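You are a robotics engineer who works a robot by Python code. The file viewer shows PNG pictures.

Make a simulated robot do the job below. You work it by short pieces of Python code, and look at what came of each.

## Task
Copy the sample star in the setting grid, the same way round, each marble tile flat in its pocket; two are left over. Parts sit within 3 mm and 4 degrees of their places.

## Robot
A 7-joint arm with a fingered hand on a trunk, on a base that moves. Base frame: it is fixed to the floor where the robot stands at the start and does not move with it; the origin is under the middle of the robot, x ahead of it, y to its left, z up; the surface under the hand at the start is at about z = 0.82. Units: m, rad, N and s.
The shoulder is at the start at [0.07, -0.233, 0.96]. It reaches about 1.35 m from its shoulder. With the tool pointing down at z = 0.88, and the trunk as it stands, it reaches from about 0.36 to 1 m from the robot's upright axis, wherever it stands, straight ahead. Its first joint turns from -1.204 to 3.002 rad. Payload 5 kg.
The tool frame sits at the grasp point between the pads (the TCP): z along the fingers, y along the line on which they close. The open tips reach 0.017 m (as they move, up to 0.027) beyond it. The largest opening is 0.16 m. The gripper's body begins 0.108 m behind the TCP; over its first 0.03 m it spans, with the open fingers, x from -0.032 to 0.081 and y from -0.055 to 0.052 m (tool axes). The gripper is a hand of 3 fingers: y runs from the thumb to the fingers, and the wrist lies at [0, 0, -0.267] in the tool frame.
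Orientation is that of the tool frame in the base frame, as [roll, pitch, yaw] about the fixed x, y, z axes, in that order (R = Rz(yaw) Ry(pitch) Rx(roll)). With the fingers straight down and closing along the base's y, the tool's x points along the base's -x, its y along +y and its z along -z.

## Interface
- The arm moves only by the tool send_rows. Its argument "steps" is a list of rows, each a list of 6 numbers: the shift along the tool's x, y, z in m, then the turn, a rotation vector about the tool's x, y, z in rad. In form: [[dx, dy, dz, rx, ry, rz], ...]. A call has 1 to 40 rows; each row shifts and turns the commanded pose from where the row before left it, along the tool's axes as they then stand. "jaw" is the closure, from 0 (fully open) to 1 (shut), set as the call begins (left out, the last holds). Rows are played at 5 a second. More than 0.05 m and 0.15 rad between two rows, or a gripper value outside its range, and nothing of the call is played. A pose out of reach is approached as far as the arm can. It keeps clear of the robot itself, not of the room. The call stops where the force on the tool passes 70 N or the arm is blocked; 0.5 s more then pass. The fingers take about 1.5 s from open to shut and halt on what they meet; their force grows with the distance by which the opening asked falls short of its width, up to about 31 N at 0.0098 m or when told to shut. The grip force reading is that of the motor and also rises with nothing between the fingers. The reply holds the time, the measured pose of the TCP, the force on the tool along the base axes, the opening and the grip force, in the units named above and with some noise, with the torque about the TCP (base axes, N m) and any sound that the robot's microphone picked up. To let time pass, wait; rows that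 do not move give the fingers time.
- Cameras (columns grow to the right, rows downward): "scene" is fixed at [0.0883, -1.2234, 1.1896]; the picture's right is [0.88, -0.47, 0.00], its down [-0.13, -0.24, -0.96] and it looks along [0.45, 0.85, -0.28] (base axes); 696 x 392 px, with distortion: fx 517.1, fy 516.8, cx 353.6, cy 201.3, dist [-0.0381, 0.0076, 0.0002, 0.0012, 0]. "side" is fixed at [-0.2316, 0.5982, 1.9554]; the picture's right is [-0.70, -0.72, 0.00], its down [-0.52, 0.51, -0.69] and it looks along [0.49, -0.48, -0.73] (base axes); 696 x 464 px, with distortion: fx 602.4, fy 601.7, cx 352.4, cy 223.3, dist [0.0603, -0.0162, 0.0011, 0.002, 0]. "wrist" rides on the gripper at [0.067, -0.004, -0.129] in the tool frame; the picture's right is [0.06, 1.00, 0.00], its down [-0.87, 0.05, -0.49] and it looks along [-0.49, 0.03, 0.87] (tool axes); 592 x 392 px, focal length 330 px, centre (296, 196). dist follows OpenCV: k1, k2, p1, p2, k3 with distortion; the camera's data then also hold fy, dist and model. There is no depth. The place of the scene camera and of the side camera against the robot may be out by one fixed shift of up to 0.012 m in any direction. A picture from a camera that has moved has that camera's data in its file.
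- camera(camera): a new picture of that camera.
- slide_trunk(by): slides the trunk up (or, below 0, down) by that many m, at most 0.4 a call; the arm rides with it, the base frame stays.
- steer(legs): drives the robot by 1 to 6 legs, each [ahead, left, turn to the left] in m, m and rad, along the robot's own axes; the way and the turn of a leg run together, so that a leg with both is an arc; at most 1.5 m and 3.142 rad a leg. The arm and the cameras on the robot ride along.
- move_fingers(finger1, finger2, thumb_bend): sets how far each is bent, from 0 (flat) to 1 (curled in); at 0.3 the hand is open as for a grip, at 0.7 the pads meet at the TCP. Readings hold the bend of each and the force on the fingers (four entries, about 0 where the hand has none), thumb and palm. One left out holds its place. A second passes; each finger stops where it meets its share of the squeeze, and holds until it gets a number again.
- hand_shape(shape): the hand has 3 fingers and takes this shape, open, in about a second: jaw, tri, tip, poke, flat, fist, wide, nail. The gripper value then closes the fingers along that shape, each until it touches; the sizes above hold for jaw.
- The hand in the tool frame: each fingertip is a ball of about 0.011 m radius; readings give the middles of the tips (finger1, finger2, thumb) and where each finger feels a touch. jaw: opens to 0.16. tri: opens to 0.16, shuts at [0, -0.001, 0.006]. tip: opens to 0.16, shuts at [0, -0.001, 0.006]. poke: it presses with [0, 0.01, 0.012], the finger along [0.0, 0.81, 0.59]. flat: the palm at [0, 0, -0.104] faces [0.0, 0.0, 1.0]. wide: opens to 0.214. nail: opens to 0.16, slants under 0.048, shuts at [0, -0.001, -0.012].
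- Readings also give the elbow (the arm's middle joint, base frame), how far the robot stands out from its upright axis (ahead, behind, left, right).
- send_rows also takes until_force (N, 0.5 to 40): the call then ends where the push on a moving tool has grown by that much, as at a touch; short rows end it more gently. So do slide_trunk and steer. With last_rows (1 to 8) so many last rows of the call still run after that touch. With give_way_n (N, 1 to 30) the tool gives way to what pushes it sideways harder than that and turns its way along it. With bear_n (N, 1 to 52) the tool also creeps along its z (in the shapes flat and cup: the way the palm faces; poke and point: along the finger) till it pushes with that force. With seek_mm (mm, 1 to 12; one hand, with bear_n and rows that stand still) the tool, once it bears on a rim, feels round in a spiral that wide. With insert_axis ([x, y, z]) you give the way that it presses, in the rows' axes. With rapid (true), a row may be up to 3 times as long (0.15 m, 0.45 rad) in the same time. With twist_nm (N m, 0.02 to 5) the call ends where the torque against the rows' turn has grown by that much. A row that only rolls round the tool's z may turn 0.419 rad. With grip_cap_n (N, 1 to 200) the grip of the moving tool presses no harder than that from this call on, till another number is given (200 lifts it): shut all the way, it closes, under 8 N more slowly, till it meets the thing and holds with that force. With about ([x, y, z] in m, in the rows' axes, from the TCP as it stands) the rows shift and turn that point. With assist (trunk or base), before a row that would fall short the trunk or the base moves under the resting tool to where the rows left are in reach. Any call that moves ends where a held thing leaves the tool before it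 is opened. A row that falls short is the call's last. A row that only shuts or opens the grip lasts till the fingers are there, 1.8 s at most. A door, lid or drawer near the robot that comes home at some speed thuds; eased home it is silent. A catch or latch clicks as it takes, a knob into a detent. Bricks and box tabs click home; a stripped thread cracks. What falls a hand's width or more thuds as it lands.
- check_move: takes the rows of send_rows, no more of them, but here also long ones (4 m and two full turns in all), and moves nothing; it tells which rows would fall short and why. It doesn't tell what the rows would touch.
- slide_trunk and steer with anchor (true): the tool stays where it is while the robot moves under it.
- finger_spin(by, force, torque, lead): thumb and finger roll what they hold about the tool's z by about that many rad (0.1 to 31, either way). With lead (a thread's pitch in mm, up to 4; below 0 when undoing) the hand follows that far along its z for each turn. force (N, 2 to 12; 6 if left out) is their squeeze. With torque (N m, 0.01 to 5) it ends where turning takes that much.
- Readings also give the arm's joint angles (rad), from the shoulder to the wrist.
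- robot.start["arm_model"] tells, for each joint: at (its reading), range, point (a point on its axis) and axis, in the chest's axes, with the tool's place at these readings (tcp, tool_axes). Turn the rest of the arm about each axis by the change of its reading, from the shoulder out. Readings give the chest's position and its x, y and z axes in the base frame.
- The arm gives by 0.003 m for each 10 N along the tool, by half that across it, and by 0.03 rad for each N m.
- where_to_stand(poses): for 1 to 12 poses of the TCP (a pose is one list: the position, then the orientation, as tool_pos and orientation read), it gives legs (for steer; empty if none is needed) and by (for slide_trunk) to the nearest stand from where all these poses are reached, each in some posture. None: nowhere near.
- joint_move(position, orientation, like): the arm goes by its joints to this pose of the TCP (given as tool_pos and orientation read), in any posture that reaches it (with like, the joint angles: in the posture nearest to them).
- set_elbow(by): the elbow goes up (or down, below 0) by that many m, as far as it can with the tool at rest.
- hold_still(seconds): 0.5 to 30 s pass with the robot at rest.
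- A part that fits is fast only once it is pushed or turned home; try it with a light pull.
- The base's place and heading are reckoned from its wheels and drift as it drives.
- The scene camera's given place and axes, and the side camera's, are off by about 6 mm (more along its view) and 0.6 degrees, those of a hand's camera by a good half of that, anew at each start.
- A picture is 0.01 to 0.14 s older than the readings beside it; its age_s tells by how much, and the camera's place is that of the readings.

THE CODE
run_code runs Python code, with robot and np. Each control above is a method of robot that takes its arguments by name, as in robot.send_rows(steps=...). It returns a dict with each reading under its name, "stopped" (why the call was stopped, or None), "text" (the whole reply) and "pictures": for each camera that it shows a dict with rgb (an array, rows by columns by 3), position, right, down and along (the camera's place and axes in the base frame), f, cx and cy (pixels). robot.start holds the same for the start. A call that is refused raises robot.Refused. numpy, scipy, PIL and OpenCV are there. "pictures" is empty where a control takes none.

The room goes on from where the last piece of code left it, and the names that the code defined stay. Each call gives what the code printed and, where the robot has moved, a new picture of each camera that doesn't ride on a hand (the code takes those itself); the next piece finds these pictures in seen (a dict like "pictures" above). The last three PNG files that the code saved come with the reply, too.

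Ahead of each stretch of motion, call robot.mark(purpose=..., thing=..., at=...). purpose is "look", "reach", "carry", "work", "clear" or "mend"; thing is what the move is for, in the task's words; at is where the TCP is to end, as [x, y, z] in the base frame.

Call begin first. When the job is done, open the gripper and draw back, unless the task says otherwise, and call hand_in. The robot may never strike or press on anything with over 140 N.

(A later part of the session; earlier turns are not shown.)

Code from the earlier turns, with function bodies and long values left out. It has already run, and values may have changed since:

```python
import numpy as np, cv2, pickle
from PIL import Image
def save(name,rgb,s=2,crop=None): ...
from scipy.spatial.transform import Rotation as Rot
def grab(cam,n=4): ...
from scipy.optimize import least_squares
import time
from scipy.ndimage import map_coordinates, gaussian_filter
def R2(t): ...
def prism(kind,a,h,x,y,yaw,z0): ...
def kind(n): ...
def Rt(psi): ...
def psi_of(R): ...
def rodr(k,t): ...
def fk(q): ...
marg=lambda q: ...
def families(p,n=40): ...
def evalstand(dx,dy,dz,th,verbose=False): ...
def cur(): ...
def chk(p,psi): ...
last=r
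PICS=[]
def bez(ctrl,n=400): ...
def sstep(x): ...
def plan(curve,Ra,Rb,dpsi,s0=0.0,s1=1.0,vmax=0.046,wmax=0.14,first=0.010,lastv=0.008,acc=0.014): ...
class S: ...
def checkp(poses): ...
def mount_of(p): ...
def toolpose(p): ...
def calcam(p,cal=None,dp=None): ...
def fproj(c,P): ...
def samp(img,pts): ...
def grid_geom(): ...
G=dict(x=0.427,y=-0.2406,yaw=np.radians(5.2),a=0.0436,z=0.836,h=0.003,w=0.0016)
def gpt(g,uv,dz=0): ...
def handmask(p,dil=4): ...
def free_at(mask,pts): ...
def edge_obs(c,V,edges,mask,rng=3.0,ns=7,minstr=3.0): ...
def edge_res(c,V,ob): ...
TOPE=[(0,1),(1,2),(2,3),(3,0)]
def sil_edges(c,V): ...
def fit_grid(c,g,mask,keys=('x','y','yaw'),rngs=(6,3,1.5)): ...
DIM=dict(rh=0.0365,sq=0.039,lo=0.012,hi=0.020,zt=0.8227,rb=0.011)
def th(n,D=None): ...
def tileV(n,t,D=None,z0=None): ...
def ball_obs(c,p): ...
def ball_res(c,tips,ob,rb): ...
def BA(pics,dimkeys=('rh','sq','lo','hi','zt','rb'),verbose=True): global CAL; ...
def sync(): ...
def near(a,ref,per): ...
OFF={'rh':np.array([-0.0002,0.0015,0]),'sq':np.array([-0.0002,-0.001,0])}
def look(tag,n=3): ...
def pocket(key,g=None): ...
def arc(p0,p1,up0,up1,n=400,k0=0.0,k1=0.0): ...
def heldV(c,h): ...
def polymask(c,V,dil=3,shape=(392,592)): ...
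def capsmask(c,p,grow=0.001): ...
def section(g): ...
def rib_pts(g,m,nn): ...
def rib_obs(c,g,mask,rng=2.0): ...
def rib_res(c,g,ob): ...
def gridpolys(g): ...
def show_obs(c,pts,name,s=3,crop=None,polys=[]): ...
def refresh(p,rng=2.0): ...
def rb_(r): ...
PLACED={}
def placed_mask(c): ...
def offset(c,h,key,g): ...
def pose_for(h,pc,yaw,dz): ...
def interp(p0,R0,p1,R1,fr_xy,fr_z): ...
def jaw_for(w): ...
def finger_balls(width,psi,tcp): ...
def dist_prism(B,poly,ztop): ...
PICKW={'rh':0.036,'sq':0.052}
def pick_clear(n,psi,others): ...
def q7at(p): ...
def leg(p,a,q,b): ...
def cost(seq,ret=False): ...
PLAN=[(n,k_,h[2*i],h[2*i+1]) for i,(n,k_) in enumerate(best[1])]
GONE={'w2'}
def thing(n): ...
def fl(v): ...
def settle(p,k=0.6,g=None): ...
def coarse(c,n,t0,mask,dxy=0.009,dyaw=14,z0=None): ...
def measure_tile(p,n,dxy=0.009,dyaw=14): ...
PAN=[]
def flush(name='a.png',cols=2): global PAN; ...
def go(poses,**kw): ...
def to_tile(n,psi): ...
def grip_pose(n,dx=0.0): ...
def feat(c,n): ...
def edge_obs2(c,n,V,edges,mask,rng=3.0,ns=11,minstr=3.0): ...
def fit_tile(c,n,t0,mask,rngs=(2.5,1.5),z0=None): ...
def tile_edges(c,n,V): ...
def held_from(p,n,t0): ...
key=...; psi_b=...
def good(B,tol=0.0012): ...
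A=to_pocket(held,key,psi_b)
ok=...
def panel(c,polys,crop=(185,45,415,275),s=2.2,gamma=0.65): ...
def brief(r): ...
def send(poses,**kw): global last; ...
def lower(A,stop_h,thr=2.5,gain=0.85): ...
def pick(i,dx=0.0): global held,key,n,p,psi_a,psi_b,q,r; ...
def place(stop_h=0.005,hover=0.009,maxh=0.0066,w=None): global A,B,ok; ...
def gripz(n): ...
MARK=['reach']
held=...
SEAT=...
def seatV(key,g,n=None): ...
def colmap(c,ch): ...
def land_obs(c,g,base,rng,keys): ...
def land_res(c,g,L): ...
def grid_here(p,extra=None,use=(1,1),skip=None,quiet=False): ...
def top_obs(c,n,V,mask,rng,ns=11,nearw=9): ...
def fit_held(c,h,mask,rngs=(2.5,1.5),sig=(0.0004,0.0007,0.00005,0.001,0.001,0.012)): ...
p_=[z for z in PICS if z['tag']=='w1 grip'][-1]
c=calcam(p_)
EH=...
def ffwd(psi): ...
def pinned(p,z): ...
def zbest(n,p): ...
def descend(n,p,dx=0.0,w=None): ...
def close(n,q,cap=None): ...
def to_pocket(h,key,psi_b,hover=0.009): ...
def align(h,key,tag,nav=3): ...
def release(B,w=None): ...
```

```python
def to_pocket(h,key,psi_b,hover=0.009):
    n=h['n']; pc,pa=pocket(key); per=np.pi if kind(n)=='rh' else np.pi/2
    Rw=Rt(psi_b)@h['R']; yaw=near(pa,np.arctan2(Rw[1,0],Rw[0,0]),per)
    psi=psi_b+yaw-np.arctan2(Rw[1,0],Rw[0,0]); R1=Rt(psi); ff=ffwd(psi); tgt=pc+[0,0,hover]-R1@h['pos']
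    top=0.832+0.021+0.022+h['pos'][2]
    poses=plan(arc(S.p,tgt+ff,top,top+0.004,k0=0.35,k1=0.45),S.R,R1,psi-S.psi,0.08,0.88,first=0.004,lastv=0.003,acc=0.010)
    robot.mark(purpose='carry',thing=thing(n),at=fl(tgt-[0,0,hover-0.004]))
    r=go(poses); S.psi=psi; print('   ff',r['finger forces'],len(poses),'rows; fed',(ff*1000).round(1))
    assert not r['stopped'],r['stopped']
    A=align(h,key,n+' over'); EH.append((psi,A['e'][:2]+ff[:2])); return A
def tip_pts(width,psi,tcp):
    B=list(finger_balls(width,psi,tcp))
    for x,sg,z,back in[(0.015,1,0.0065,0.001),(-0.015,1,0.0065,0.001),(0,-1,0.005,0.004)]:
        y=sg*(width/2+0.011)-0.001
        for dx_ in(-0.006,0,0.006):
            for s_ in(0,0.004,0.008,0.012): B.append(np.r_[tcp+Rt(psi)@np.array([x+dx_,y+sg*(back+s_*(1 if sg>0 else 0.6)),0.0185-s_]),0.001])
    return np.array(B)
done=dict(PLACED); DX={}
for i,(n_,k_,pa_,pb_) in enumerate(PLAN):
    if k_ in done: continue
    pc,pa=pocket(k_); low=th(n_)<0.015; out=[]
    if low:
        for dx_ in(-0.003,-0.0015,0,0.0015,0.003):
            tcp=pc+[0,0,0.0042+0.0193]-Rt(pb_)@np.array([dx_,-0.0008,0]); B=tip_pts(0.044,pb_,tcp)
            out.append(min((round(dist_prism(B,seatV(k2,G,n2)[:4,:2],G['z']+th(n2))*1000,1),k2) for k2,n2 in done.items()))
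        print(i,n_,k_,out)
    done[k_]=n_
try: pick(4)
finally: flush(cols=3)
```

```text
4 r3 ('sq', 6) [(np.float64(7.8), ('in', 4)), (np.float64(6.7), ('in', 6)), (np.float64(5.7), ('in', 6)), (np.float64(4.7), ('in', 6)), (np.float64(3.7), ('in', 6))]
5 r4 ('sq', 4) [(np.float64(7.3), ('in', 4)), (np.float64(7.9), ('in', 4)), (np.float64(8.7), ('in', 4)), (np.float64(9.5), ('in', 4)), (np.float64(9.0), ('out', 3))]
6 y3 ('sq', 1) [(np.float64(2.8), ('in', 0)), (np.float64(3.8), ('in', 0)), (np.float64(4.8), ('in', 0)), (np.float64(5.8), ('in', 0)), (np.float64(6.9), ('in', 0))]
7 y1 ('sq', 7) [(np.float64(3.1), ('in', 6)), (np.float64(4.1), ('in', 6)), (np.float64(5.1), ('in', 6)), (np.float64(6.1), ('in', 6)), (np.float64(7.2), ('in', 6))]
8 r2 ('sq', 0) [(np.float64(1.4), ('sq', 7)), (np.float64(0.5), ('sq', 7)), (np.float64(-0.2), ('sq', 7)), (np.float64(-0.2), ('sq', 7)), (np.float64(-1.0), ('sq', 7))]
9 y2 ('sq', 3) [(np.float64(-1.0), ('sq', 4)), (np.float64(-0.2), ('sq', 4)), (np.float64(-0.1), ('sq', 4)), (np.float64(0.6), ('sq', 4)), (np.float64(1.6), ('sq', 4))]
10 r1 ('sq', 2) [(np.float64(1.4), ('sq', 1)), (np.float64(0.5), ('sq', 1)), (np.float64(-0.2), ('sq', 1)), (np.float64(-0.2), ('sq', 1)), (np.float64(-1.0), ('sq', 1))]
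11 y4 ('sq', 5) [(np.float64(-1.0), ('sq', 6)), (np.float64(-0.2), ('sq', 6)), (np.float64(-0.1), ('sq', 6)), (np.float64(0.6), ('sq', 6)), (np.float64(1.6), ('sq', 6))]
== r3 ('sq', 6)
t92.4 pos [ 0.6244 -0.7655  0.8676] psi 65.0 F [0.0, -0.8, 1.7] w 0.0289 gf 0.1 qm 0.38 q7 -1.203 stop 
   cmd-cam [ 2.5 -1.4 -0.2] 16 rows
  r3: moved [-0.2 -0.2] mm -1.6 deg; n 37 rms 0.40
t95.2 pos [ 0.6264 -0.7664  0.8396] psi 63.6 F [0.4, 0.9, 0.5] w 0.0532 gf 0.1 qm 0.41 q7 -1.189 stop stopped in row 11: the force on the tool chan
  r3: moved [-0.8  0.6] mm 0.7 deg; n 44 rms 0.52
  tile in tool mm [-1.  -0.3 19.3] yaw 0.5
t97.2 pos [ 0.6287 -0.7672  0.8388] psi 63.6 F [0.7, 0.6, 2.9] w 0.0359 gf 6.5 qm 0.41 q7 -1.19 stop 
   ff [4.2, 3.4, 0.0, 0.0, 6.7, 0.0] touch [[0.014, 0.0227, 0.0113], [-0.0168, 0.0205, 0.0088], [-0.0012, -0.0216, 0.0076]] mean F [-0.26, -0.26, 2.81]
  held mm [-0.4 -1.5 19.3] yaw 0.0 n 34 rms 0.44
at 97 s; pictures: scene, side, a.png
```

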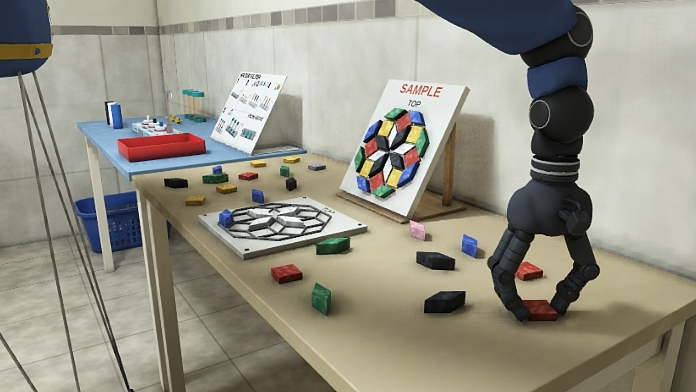

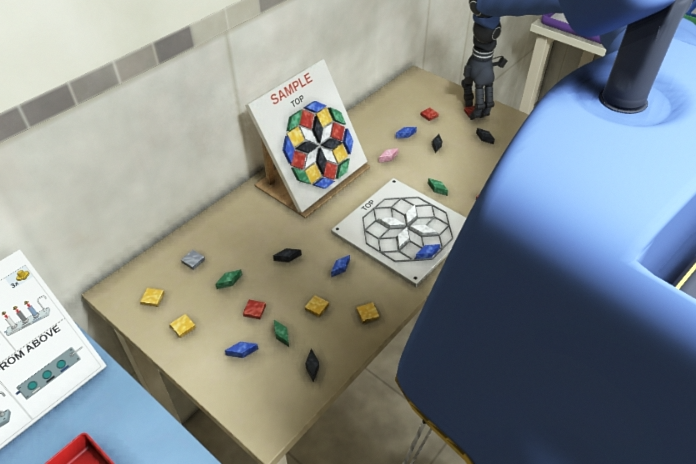

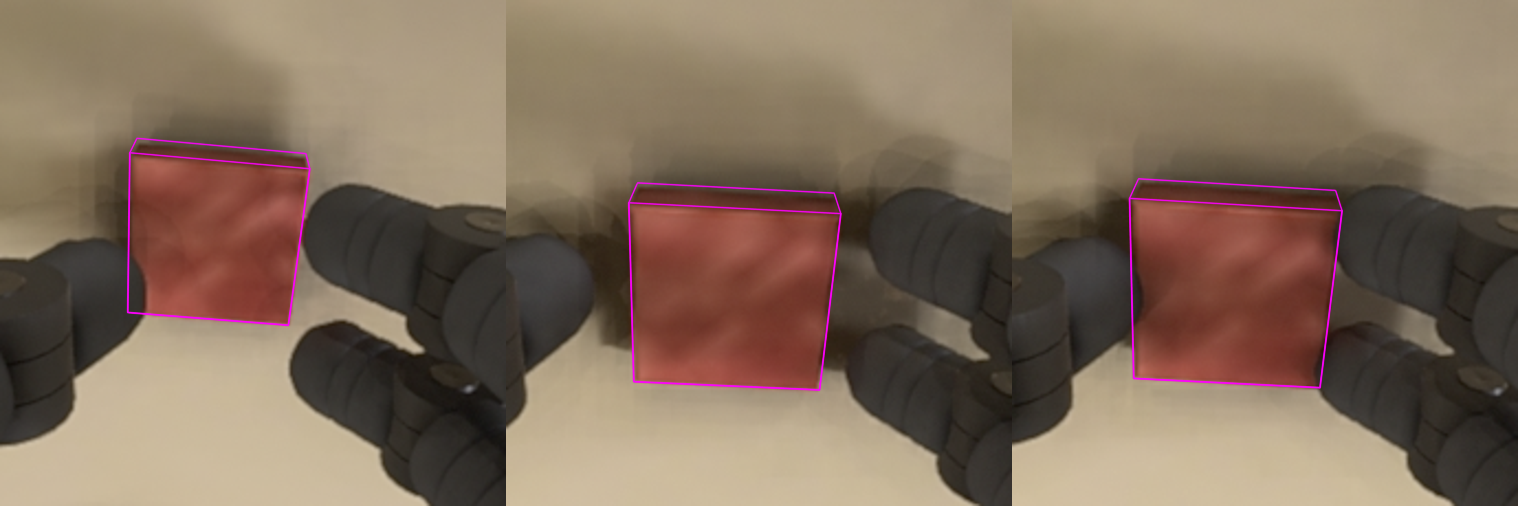

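```python
try: place(w=0.044)
finally: flush(cols=3)
sc=grab('scene',4); save('b.png',(np.clip(sc['rgb']/255,0,1)**0.7*255),8,(200,175,360,260))
```

```text
t100.8 pos [ 0.4372 -0.3146  0.8601] psi 50.1 F [-0.6, -0.4, -1.5] w 0.0356 gf 7.4 qm 0.32 q7 0.007 stop 
   ff [2.9, 3.0, 0.0, 0.0, 5.6, 0.1] 17 rows; fed [-1.   0.8  0. ]
  in hand shift [ 0.08 -0.14] turn 0.09 n 31 med 0.34
  grid d [ 1.06 -0.28  0.44 -0.91] ribs 127 0.16 tiles 9 1.08
  to go: xy [-1.98 -2.4 ] (pocket axes [ 0.01 -3.11]) height 8.6 turn 0.09 tilt [-0.55  0.04]
t102.8 pos [ 0.4359 -0.3188  0.8576] psi 50.1 F [0.4, 0.1, -0.4] w 0.0356 gf 7.0 qm 0.33 q7 -0.005 stop stopped in row 7: the force on the tool chang
   ff [3.1, 3.0, 0.1, 0.1, 5.8, 0.0]
  in hand shift [-0.24  0.04] turn -0.32 n 33 med 0.32
  grid d [-0.92  0.91  1.06  1.56] ribs 118 0.16 tiles 8 1.02
  to go: xy [-0.53  1.3 ] (pocket axes [-1.24  0.67]) height 5.4 turn 0.39 tilt [-0.65 -0.09]
  worst side off mm 1.38
t104.0 pos [ 0.4363 -0.3184  0.8575] psi 50.2 F [0.8, 0.5, 0.8] w 0.0437 gf 0.0 qm 0.33 q7 -0.003 stop 
   ff [0.5, 0.1, 0.1, 0.0, 0.0, 0.0]
  grid d [-0.49 -0.56  0.9   0.39] ribs 124 0.16 tiles 9 1.09
  SEATED? r3 in ('sq', 6): off [1.15 0.2 ] mm, 0.53 deg, n 44 rms 0.40
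at 104 s; pictures: scene, side, a.png, b.png
```

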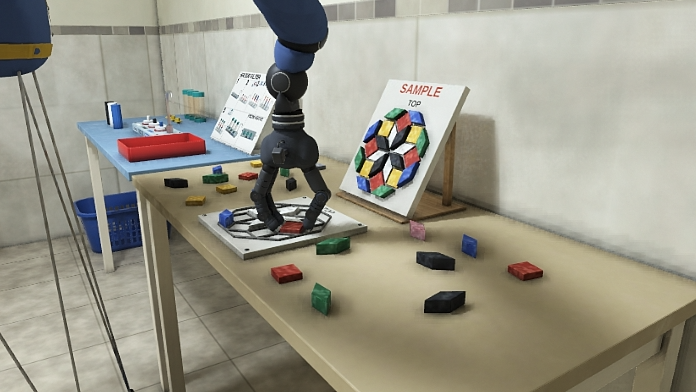

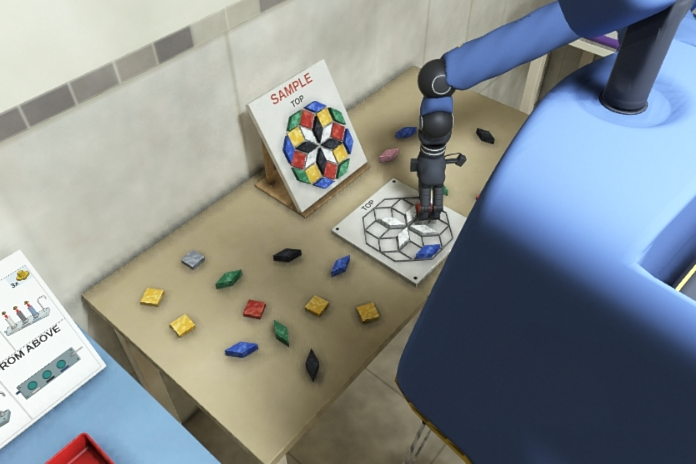

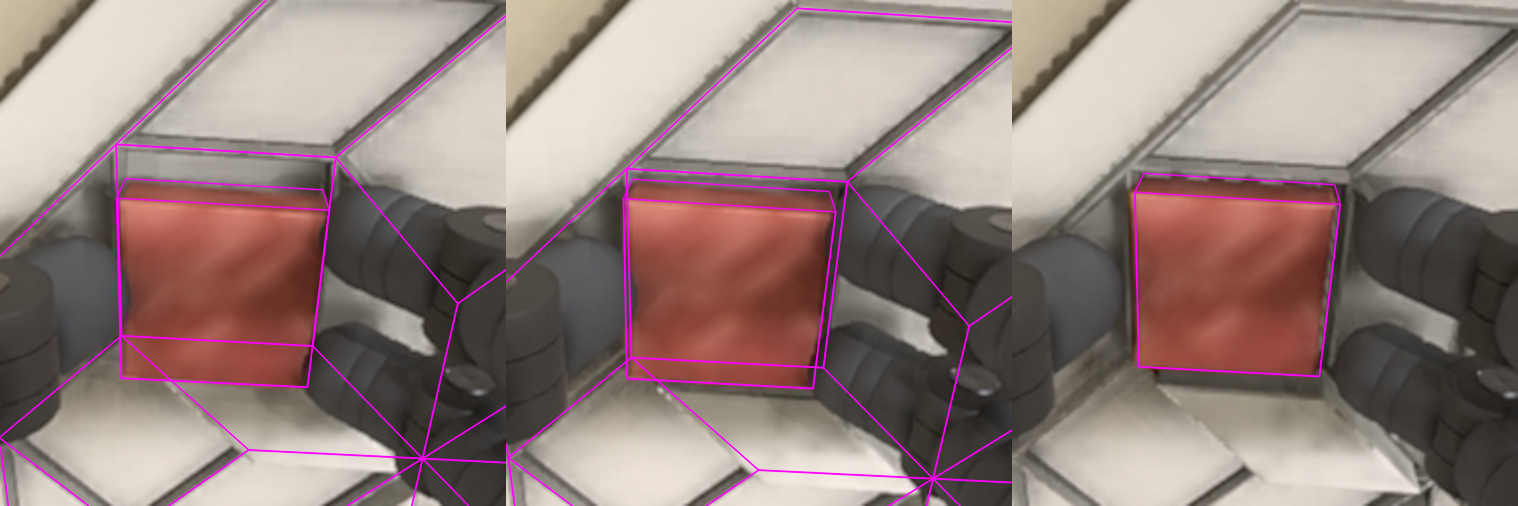

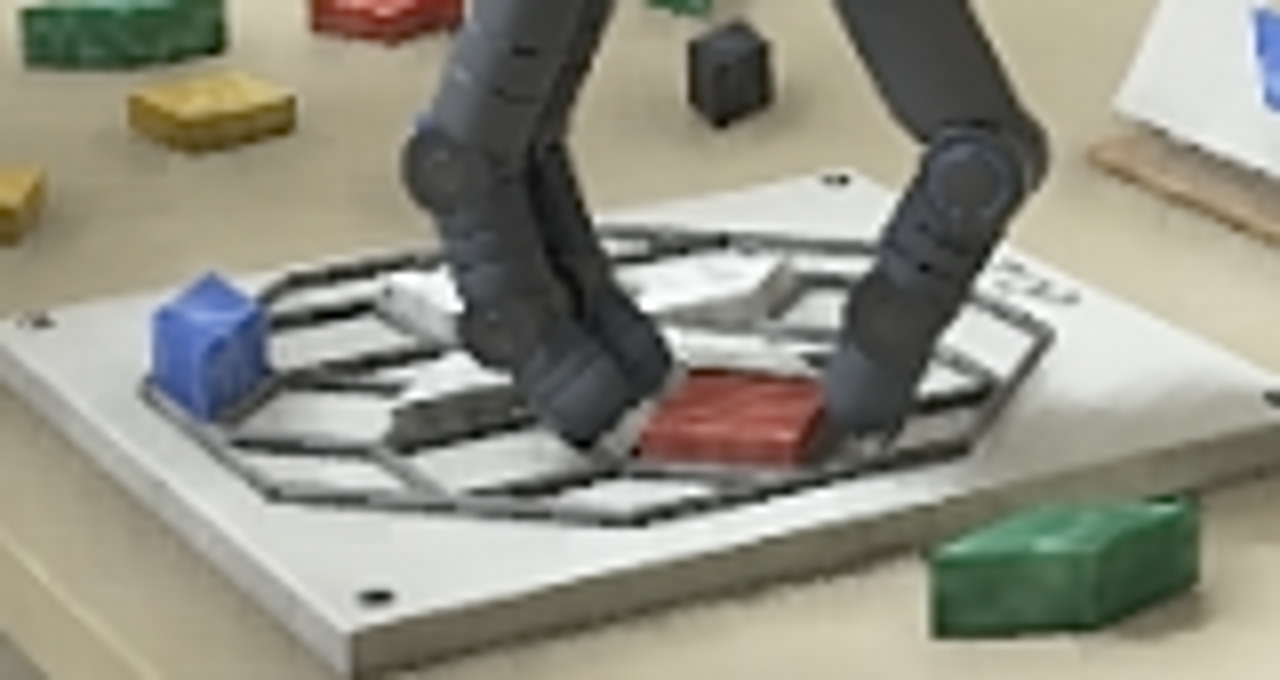

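```python
def gap_of(B):
    pc,pa=pocket(B['key'],B['g']); d=R2(-pa)@B['e'][:2]; da=abs(B['da'])
    return abs(d[0])*0.383+abs(d[1])*0.924+da*0.03 if kind(B['h']['n'])=='rh' else np.abs(d).max()+da*0.02
def trim(B):
    e=np.r_[0.8*B['e'][:2],0]; R1=Rot.from_euler('z',B['da']).as_matrix()@S.R; p0=S.p.copy()
    r=send([(p0+e+[0,0,0.0005],R1),(p0+e,R1)]); S.psi+=B['da']
    return align(B['h0'],B['key'],B['h']['n']+' trim',2)
def lower(A,stop_h,thr=2.5,gain=0.85):
    e=A['e']*[gain,gain,1]; H=-e[2]
    p1=S.p+e; R1=Rot.from_euler('z',A['da']).as_matrix()@S.R
    hs=[H-0.0006]
    if np.linalg.norm(e[:2])>0.0015: hs.append(H-0.0012)
    nl=len(hs)
    while hs[-1]>stop_h-0.0035: hs.append(hs[-1]-(0.0018 if hs[-1]>stop_h+0.003 else 0.0011))
    fr=([0.65,1] if nl==2 else [0.9])+[1]*(len(hs)-nl)
    r=send(interp(S.p,S.R,p1,R1,fr,[1-x/H for x in hs]),until_force=thr); S.psi+=A['da']
    print('   ff',r['finger forces'])
    if r['stopped']: S.p[2]=r['tool_pos'][2]-0.0005
    return align(A['h0'],A['key'],A['h']['n']+' down',2)
def place(stop_h=0.005,hover=0.009,maxh=0.0066,w=None):
    global A,B,ok
    A=to_pocket(held,key,psi_b,hover)
    assert A['nob']>14 and np.linalg.norm(A['e'][:2])<0.005 and abs(A['x'][5])<0.04,'align'
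    B=lower(A,stop_h); print('  worst side',round(gap_of(B)*1000,2))
    assert -B['e'][2]<maxh,'too high'
    if gap_of(B)>0.0012:
        assert gap_of(B)<0.003
        B=trim(B); print('  worst side',round(gap_of(B)*1000,2))
    assert gap_of(B)<0.0014 and -B['e'][2]<maxh+0.0004,'not ready to release'
    ok=release(B,w); assert ok,'seat'
try:
    pick(5); assert abs(held['yaw'])<2.5,'twisted'; place(w=0.044)
finally: flush(cols=3)
```

```text
== r4 ('sq', 4)
t106.2 pos [ 0.3589 -0.4857  0.8678] psi 90.8 F [-0.1, 0.2, -1.0] w 0.0437 gf 0.1 qm 0.41 q7 -1.056 stop 
   cmd-cam [-0.8  0.2 -1. ] 9 rows
  r4: moved [1.2 2. ] mm -1.1 deg; n 44 rms 0.41
t108.7 pos [ 0.3609 -0.4824  0.8389] psi 90.2 F [0.7, -0.6, -0.1] w 0.0518 gf 0.1 qm 0.46 q7 -1.059 stop stopped in row 10: the force on the tool chan
  r4: moved [-0.4 -0. ] mm 0.0 deg; n 44 rms 0.50
  tile in tool mm [ 0.7  0.6 19.3] yaw -0.2
t110.2 pos [ 0.3601 -0.4832  0.8389] psi 90.3 F [1.0, 0.5, 2.4] w 0.0365 gf 7.2 qm 0.46 q7 -1.058 stop 
   ff [3.3, 4.5, 0.0, 0.0, 8.2, 0.0] touch [[0.0146, 0.0207, 0.0079], [-0.0155, 0.0222, 0.0089], [-0.0005, -0.0231, 0.0086]] mean F [0.91, 0.4, 3.43]
  held mm [ 0.5 -0.9 19.3] yaw 0.6 n 33 rms 0.39
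t113.1 pos [ 0.3513 -0.2468  0.8594] psi 139.4 F [0.3, -1.3, -1.1] w 0.0357 gf 6.6 qm 0.29 q7 -1.34 stop 
   ff [3.2, 3.1, 0.0, 0.0, 6.2, 0.0] 12 rows; fed [-0.7  2.9  0. ]
  in hand shift [-0.69  0.53] turn -0.0 n 28 med 0.35
  grid d [-0.93  1.57 -0.08  0.09] ribs 29 0.34 tiles 32 0.59
  to go: xy [ 0.66 -0.89] (pocket axes [0.26 1.08]) height 6.6 turn 0.23 tilt [0.   0.05]
t114.6 pos [ 0.3535 -0.2459  0.8569] psi 140.0 F [0.7, -0.2, 0.7] w 0.0357 gf 6.7 qm 0.30 q7 -1.353 stop stopped in row 5: the force on the tool chang
   ff [3.2, 4.0, 0.1, 0.1, 6.1, 0.0]
  in hand shift [-0.67  0.05] turn -0.95 n 29 med 0.34
  grid d [-2.11  2.68 -0.84 -0.16] ribs 26 0.27 tiles 29 0.77
  to go: xy [-1.07 -1.39] (pocket axes [1.75 0.07]) height 5.3 turn 0.73 tilt [ 0.11 -0.03]
  worst side 2.0
t115.0 pos [ 0.3519 -0.2481  0.8583] psi 140.5 F [0.3, 0.5, -1.4] w 0.0357 gf 6.8 qm 0.30 q7 -1.365 stop 
  in hand shift [-0.58  0.39] turn 0.42 n 28 med 0.66
  grid d [-1.16  1.71 -0.45  0.81] ribs 25 0.28 tiles 29 0.87
  to go: xy [-0.33  0.17] (pocket axes [ 0.08 -0.36]) height 5.9 turn -1.15 tilt [ 0.25 -0.09]
  worst side 0.76
t116.6 pos [ 0.3523 -0.2484  0.8578] psi 140.4 F [-0.5, 0.5, 0.1] w 0.0429 gf 0.0 qm 0.30 q7 -1.367 stop 
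   ff [0.1, 0.7, 0.0, 0.0, 0.1, 0.0]
  grid d [-1.34  1.66 -2.24  1.04] ribs 21 0.3 tiles 33 0.66
  SEATED? r4 in ('sq', 4): off [-1.   0.4] mm, 0.19 deg, n 43 rms 0.43
at 117 s; pictures: scene, side, a.png
```

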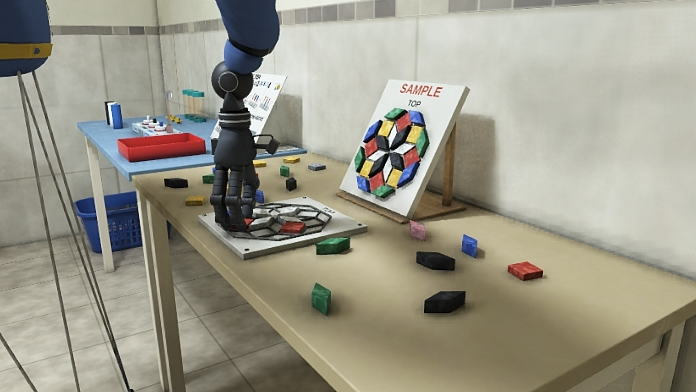

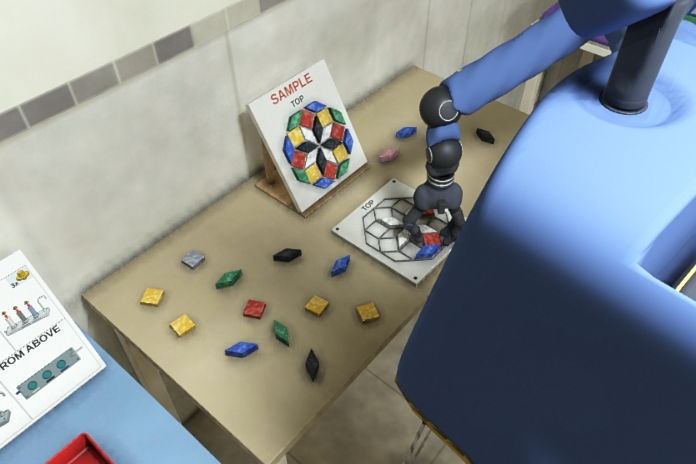

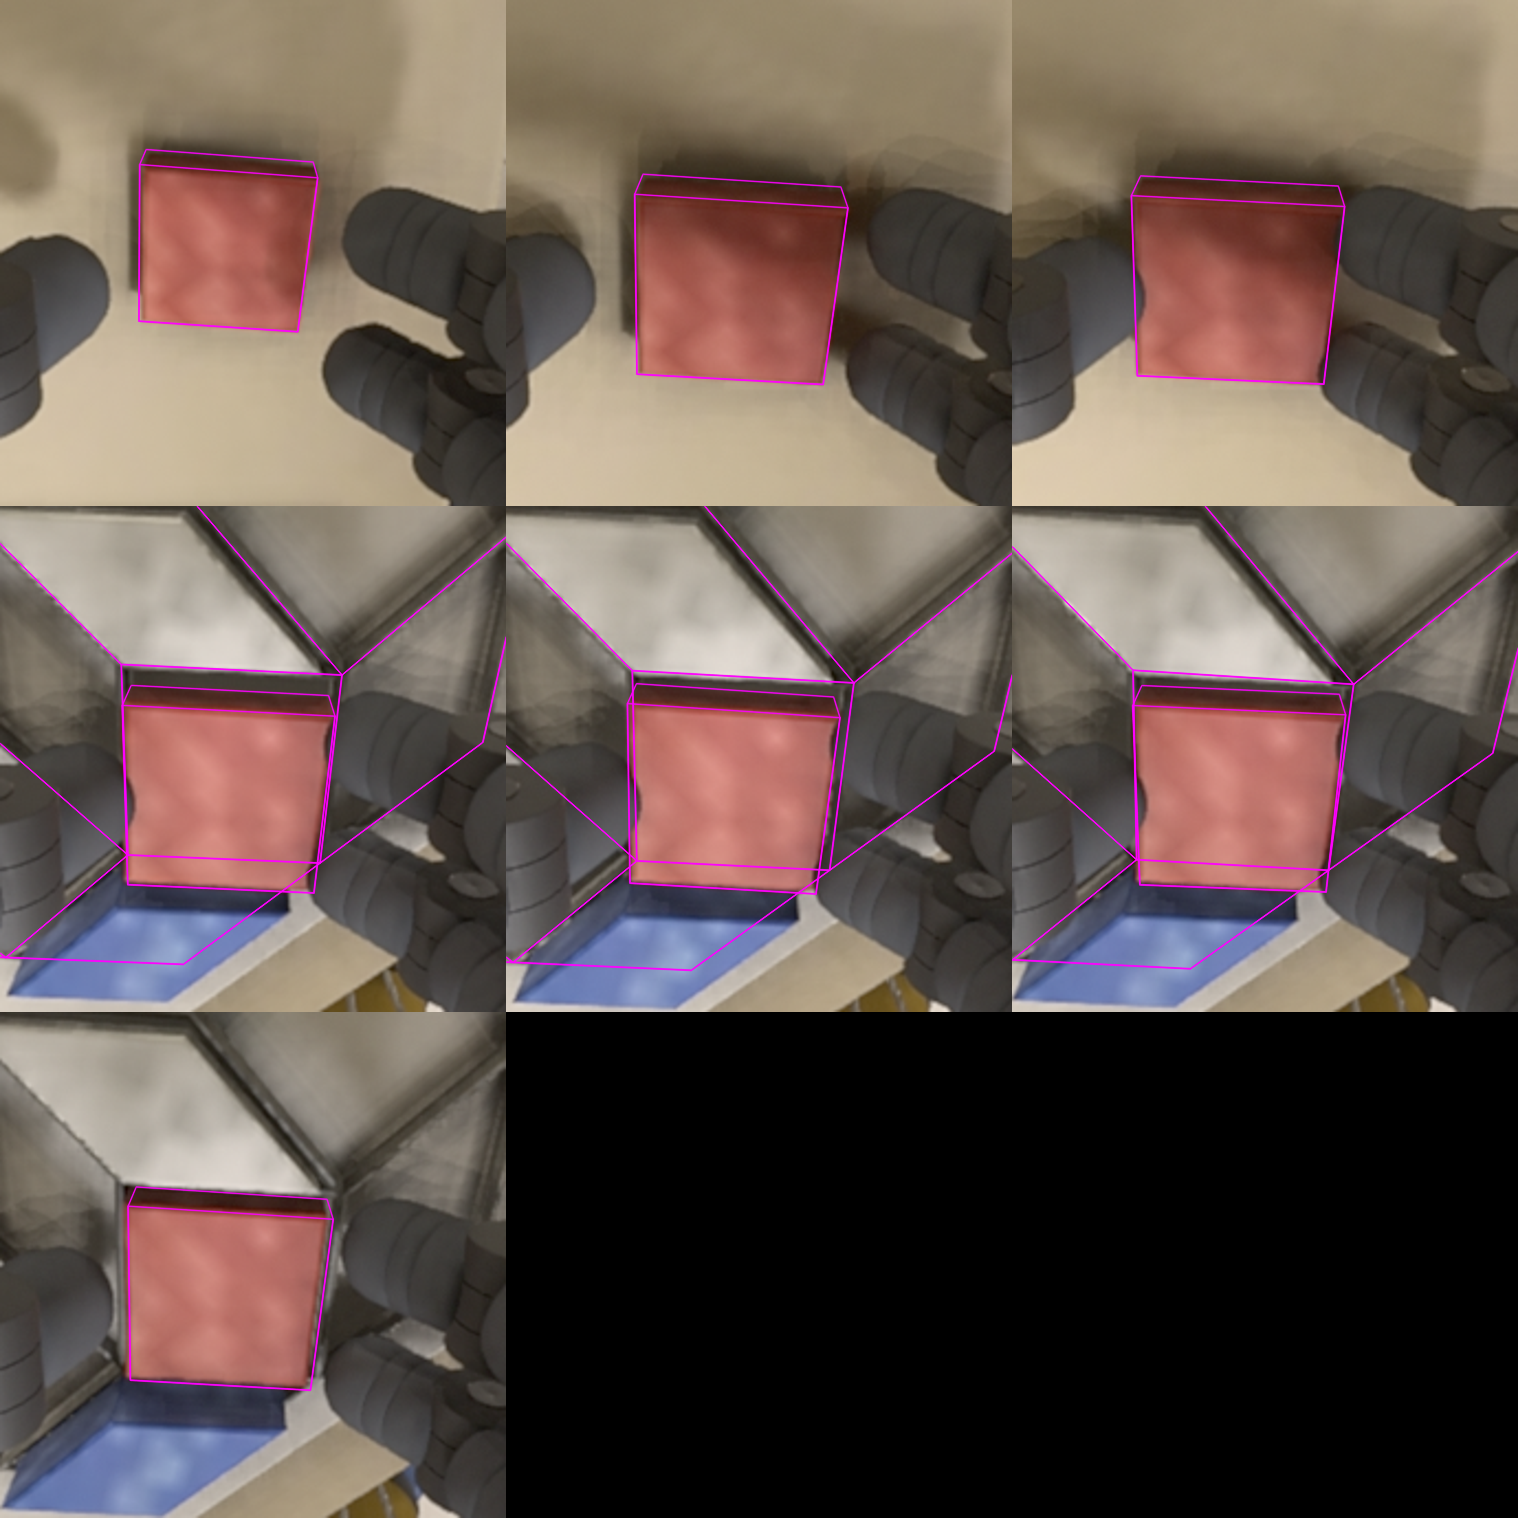

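```python
def lower(A,stop_h,thr=2.0,gain=0.85):
    """down to just above the height at which a nail would touch; the force is only a guard"""
    e=A['e']*[gain,gain,1]; H=-e[2]; end=min(stop_h+0.0005,H)
    p1=S.p+e; R1=Rot.from_euler('z',A['da']).as_matrix()@S.R
    k=max(2,int(np.ceil((H-end)/0.0016))+1); zs=H-(H-end)*sstep(np.linspace(0,1,k+1)[1:]*0.9+0.1*np.linspace(0,1,k+1)[1:]**2)
    r=send(interp(S.p,S.R,p1,R1,[0.75]+[1]*(k-1),[1-x/H for x in zs]),until_force=thr+0.6); S.psi+=A['da']
    print('   ff',r['finger forces'])
    if r['stopped']: S.p[2]=r['tool_pos'][2]-0.0005
    return align(A['h0'],A['key'],A['h']['n']+' down',2)
def trim(B,stop_h=0.005):
    e=np.r_[0.75*B['e'][:2],0]; R1=Rot.from_euler('z',0.7*B['da']).as_matrix()@S.R; p0=S.p.copy(); H=-B['e'][2]
    dz=-max(0,H-stop_h-0.0008)
    r=send([(p0+e+[0,0,0.0004 if dz==0 else dz/2],R1),(p0+e+[0,0,dz],R1)]); S.psi+=0.7*B['da']
    return align(B['h0'],B['key'],B['h']['n']+' trim',2)
def place(stop_h=0.005,hover=0.0095,w=None):
    global A,B,ok
    maxh=stop_h+0.002
    A=to_pocket(held,key,psi_b,hover)
    assert A['nob']>14 and np.linalg.norm(A['e'][:2])<0.005 and abs(A['x'][5])<0.04,'align'
    B=A
    if gap_of(A)>0.0009 or -A['e'][2]>maxh: B=lower(A,stop_h); print('  worst side',round(gap_of(B)*1000,2))
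    assert -B['e'][2]<maxh+0.002,'too high'
    if gap_of(B)>0.0012 or -B['e'][2]>maxh:
        assert gap_of(B)<0.003
        B=trim(B,stop_h); print('  worst side',round(gap_of(B)*1000,2))
    assert gap_of(B)<0.0014 and -B['e'][2]<maxh+0.0004,'not ready to release'
    ok=release(B,w); assert ok,'seat'
try:
    pick(6,dx=0.001); assert abs(held['yaw'])<2.5,'twisted'; place(w=0.044)
finally: flush(cols=4)
```

```text
== y3 ('sq', 1)
t119.4 pos [0.4097 0.0795 0.8662] psi 103.5 F [0.2, -0.4, -0.2] w 0.0434 gf 0.1 qm 0.24 q7 -0.15 stop 
   cmd-cam [-0.   0.1  0.4] 12 rows
  y3: moved [2.2 2.4] mm -0.1 deg; n 44 rms 0.49
t121.9 pos [0.4118 0.0816 0.8388] psi 103.1 F [0.2, 0.2, 0.0] w 0.0516 gf 0.0 qm 0.27 q7 -0.182 stop stopped in row 10: the force on the tool chan
  y3: moved [-0.1 -1.3] mm 0.1 deg; n 44 rms 0.39
  tile in tool mm [ 0.3 -1.1 19.3] yaw 0.3
t123.9 pos [0.4119 0.082  0.8386] psi 103.1 F [-0.6, -1.6, 2.0] w 0.0359 gf 7.3 qm 0.26 q7 -0.182 stop 
   ff [4.2, 4.4, 0.1, 0.0, 6.9, 0.0] touch [[0.0145, 0.021, 0.0085], [-0.015, 0.0224, 0.0094], [0.0002, -0.0197, 0.0074]] mean F [-0.36, -0.45, 1.51]
  held mm [ 0.4 -0.9 19.3] yaw 0.3 n 34 rms 0.41
t126.6 pos [ 0.4745 -0.1818  0.8632] psi 95.0 F [-0.6, -0.1, 0.3] w 0.0351 gf 6.7 qm 0.35 q7 -0.517 stop 
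   ff [3.3, 3.2, 0.1, 0.0, 6.6, 0.0] 12 rows; fed [-0.5  1.1  0. ]
  in hand shift [ 0.2  -0.12] turn 0.61 n 34 med 0.26
  grid d [-0.02  1.05 -0.64  0.44] ribs 28 0.13 tiles 25 1.42
  to go: xy [ 1.02 -0.06] (pocket axes [-0.16 -1.01]) height 10.5 turn -0.60 tilt [-0.46 -0.03]
t128.0 pos [ 0.4769 -0.1833  0.8581] psi 94.5 F [0.0, 0.6, 0.1] w 0.0351 gf 6.8 qm 0.36 q7 -0.517 stop 
   ff [3.3, 4.9, 0.0, 0.0, 6.7, 0.0]
  in hand shift [ 0.12 -0.15] turn 0.66 n 34 med 0.3
  grid d [-0.28  1.01 -0.13 -1.1 ] ribs 34 0.07 tiles 18 1.38
  to go: xy [-0.55  0.43] (pocket axes [0.48 0.5 ]) height 5.4 turn -0.11 tilt [-0.45 -0.01]
  worst side 0.54
t128.9 pos [ 0.4769 -0.1836  0.8583] psi 94.5 F [0.1, 0.3, 0.3] w 0.0421 gf 0.1 qm 0.36 q7 -0.517 stop 
   ff [0.0, 0.4, 0.1, 0.0, 0.1, 0.0]
  grid d [-0.11  0.97 -0.23 -1.13] ribs 31 0.13 tiles 22 1.44
  SEATED? y3 in ('sq', 1): off [-0.1  -1.15] mm, 0.45 deg, n 43 rms 0.47
at 129 s; pictures: scene, side
```

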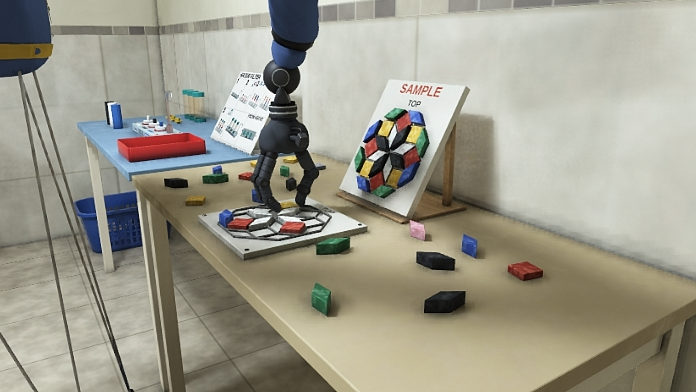

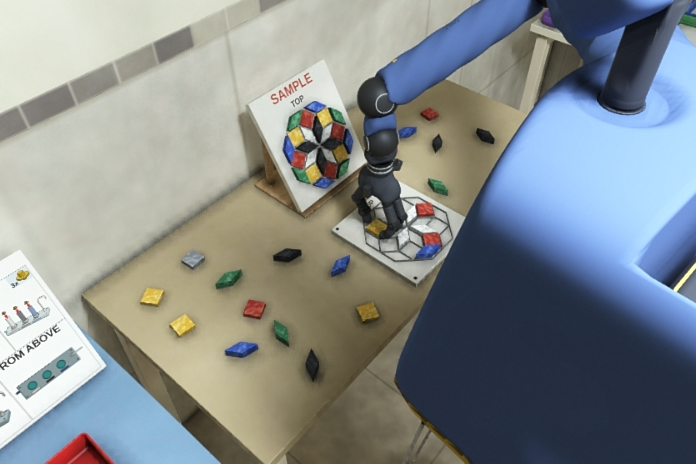

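```python
import os; print(os.listdir('.'), Image.open('a.png').size)
p_=PICS[-1]; c=calcam(p_); g=p_['g']
L=land_obs(c,g,capsmask(c,p_),2.5,[k_ for k_ in PLACED]); rr=land_res(c,g,L)
d=dict(c); d['rgb']=np.clip(c['rgb']/255,0,1)**0.7*255
show_obs(d,[(l[3:5],abs(r_)>1) for l,r_ in zip(L,rr)],'c.png',2.6,None,[(seatV(k_,g),None) for k_ in PLACED])
```

```text
['now.json', '.link', '.new', 'a.png', '.mark', 'c.png', 'side0.png', '.shown', 'scene0.png', 'printed.txt', 'w0.png', 'pics', 'b.png'] (2024, 1012)
at 129 s; pictures: c.png
```

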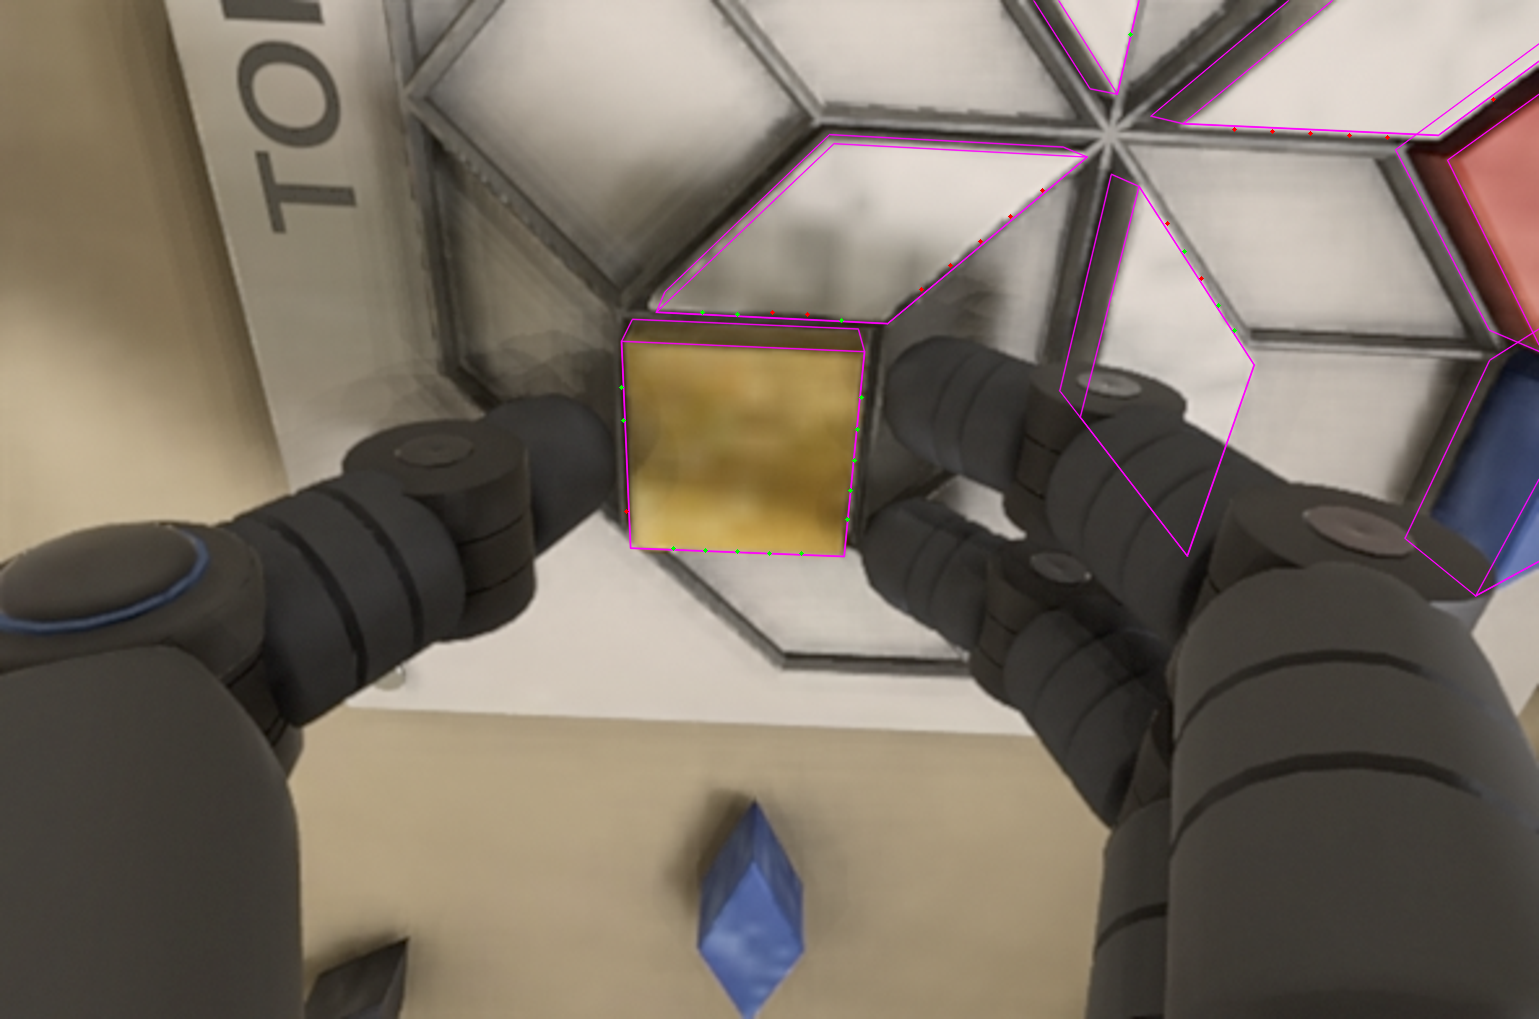

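```python
LB={'w':[0,0],'lo':[0,0],'hi':[0,0]}   # per class: change of height, change of side
def cls(n): return 'w' if n[0]=='w' else 'lo' if th(n)<0.015 else 'hi'
def seatV(key,g,n=None,seat=None,lb=None):
    n=n or PLACED[key]; pc,pa=pocket(key,g); s_=SEAT.get(key,np.zeros(3)) if seat is None else seat; xy=pc[:2]+R2(pa)@s_[:2]; b_=(lb or LB)[cls(n)]
    return prism(kind(n),DIM[kind(n)]+b_[1],th(n)+b_[0],xy[0],xy[1],pa+s_[2],g['z'])
def tile_obs_in_grid(p,g,keys,rng=2.5):
    c=calcam(p); base=capsmask(c,p); out={}
    if 'heldV' in p: base=base|polymask(c,p['heldV'])
    Vs={k_:seatV(k_,g) for k_ in keys}
    for k_ in keys:
        L=land_obs(c,g,base|np.any([polymask(c,Vs[k2],1) for k2 in keys if k2!=k_ and th(PLACED[k2])>th(PLACED[k_])+0.003]+[base],0),rng,[k_])
        if not len(L): continue
        V=Vs[k_][:4]; P=gpt(g,L[:,:2])[:,:2]; rows=[]
        for l,pt in zip(L,P):
            best=None
            for i in range(4):
                A_,B_=V[i,:2],V[(i+1)%4,:2]; t=(pt-A_)@(B_-A_)/((B_-A_)@(B_-A_)); d=np.linalg.norm(A_+t*(B_-A_)-pt)
                if best is None or d<best[0]: best=(d,i,t)
            rows.append(np.r_[best[1],best[2],l[3:7]])
        out[k_]=np.array(rows)
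    return c,out
def refine_seats(verbose=True):
    data=[]
    for p in PICS:
        if p['tag'].endswith('released') and 'g' in p:
            keys=[k_ for k_ in p.get('placed',[]) if k_ in PLACED]
            c,ob=tile_obs_in_grid(p,p['g'],keys); data.append((p,c,ob))
    keys=list(PLACED); cl=['w','lo','hi']
    x0=np.r_[np.concatenate([LB[k] for k in cl]),np.concatenate([SEAT[k] for k in keys]),np.zeros(4*len(data))]
    def f(x):
        lb={k:x[2*i:2*i+2] for i,k in enumerate(cl)}; st={k:x[6+3*i:9+3*i] for i,k in enumerate(keys)}; r=[]; dg=x[6+3*len(keys):].reshape(-1,4)
        for (p,c,ob),d_ in zip(data,dg):
            g=dict(p['g']); g['x']+=d_[0];g['y']+=d_[1];g['yaw']+=d_[2];g['z']+=d_[3]
            r.append(rb_(rib_res(c,g,p['rob'])/0.4)); r.append(d_/[0.001,0.001,0.003,0.0007])
            for k_,O in ob.items():
                V=seatV(k_,g,seat=st[k_],lb=lb); i=O[:,0].astype(int); P=V[i]+O[:,1:2]*(V[(i+1)%4]-V[i])
                r.append(rb_(((fproj(c,P)-O[:,2:4])*O[:,4:6]).sum(1)/0.5))
        r.append(x[:6]/0.001); r.append(x[6:6+3*len(keys)]/np.tile([0.0012,0.0008,0.02],len(keys)))
        return np.concatenate(r)
    s=least_squares(f,x0,x_scale=0.001,max_nfev=8); x=s.x
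    for i,k in enumerate(cl): LB[k]=x[2*i:2*i+2].copy()
    for i,k in enumerate(keys): SEAT[k]=x[6+3*i:9+3*i].copy()
    if verbose: print({k:(np.array(v)*1000).round(2).tolist() for k,v in LB.items()},'rms',np.sqrt(np.mean(s.fun**2)).round(2)); print({f'{k[0]}{k[1]}':(SEAT[k]*[1000,1000,57.3]).round(1).tolist() for k in keys})
for p_ in PICS:
    if p_['tag'].endswith('released') and 'g' not in p_:
        k_=[k for k,v in PLACED.items() if v==p_['tag'][:2]][0]; p_['placed']=list(PLACED)[:list(PLACED).index(k_)+1]; p_['g']=grid_here(p_,use=(1,0),quiet=True)
t0=time.time(); refine_seats(); refine_seats(); print(time.time()-t0)
def flush(name='a.png',cols=3):
    global PAN
    if not PAN: return
    if len(PAN)>6: PAN=[PAN[0]]+PAN[-5:]
    while len(PAN)%cols and len(PAN)>cols: PAN.append(np.zeros_like(PAN[0]))
    Image.fromarray(np.vstack([np.hstack(PAN[i:i+cols]) for i in range(0,len(PAN),cols)])).save(name); PAN=[]
try:
    pick(7,dx=0.001); assert abs(held['yaw'])<2.5,'twisted'; place(w=0.044)
finally: flush()
```

```text
{'w': [-0.51, 0.87], 'lo': [0.12, 0.08], 'hi': [0.89, 0.12]} rms 0.68
{'in0': [-0.4, -0.4, -0.3], 'out3': [-0.8, 0.0, -0.6], 'in4': [0.9, -0.5, 0.2], 'in2': [-0.1, 0.3, -0.6], 'in6': [0.0, 0.3, -0.9], 'sq6': [1.2, 0.2, 0.4], 'sq4': [-1.0, -0.0, 0.1], 'sq1': [-0.4, -1.0, -0.1]}
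{'w': [-0.55, 0.91], 'lo': [0.11, 0.09], 'hi': [0.92, 0.09]} rms 0.68
{'in0': [-0.3, -0.4, -0.4], 'out3': [-0.9, 0.0, -0.6], 'in4': [0.9, -0.5, 0.2], 'in2': [-0.1, 0.3, -0.6], 'in6': [0.0, 0.3, -0.9], 'sq6': [1.2, 0.2, 0.4], 'sq4': [-1.0, 0.0, 0.2], 'sq1': [-0.4, -1.0, -0.2]}
22.85146737098694
== y1 ('sq', 7)
t133.4 pos [0.6954 0.3343 0.8661] psi 35.0 F [-0.7, 0.2, -0.1] w 0.0429 gf 0.0 qm 0.20 q7 0.562 stop 
   cmd-cam [-1.4  0.2  0.4] 17 rows
  y1: moved [1.2 0.7] mm 0.7 deg; n 44 rms 0.59
t135.9 pos [0.6957 0.3382 0.8404] psi 35.4 F [0.1, 0.6, -0.2] w 0.0508 gf 0.1 qm 0.18 q7 0.531 stop stopped in row 10: the force on the tool chan
  y1: moved [ 0.6 -0.6] mm 0.4 deg; n 44 rms 0.32
  tile in tool mm [ 1.6 -2.1 19.3] yaw 0.5
t137.4 pos [0.6942 0.3364 0.8391] psi 35.4 F [0.0, 1.4, 2.8] w 0.0355 gf 7.3 qm 0.18 q7 0.531 stop 
   ff [4.7, 4.1, 0.1, 0.1, 6.0, 0.0] touch [[0.0145, 0.0242, 0.0102], [-0.0149, 0.0222, 0.0092], [0.0, -0.0184, 0.0059]] mean F [-0.54, 0.78, 2.51]
  held mm [ 0.7 -0.5 19.3] yaw 0.7 n 34 rms 0.29
t142.6 pos [ 0.488  -0.2911  0.8608] psi 5.0 F [0.3, -0.2, -0.3] w 0.0354 gf 6.8 qm 0.35 q7 0.829 stop 
   ff [3.0, 3.0, 0.0, 0.0, 6.0, 0.1] 20 rows; fed [-3.  0.  0.]
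  in hand shift [ 0.06 -0.23] turn 0.23 n 32 med 0.17
  grid d [-0.75  0.19  0.43  0.13] ribs 28 0.14 tiles 32 0.3
  to go: xy [ 1.27 -0.74] (pocket axes [ 1.19 -0.86]) height 8.1 turn -0.41 tilt [-0.13  0.07]
t143.4 pos [ 0.489  -0.2917  0.857 ] psi 4.4 F [0.4, -0.7, -0.4] w 0.0358 gf 7.4 qm 0.35 q7 0.831 stop 
   ff [3.0, 3.6, 0.0, 0.0, 6.4, 0.0]
  in hand shift [-0.1  -0.26] turn -0.2 n 32 med 0.15
  grid d [-0.83 -0.75  0.67 -0.17] ribs 25 0.14 tiles 39 0.3
  to go: xy [-0.54  0.01] (pocket axes [-0.54  0.06]) height 5.5 turn 0.49 tilt [-0.06 -0.12]
  worst side 0.71
t144.4 pos [ 0.4889 -0.2917  0.8573] psi 4.4 F [-0.1, 0.8, -0.5] w 0.0442 gf 0.0 qm 0.35 q7 0.831 stop 
   ff [0.1, 0.0, 0.0, 0.1, 0.1, 0.1]
  grid d [-0.86 -0.77  0.75 -0.23] ribs 27 0.08 tiles 38 0.25
  SEATED? y1 in ('sq', 7): off [0.53 0.28] mm, 0.02 deg, n 44 rms 0.48
at 144 s; pictures: scene, side, a.png
```

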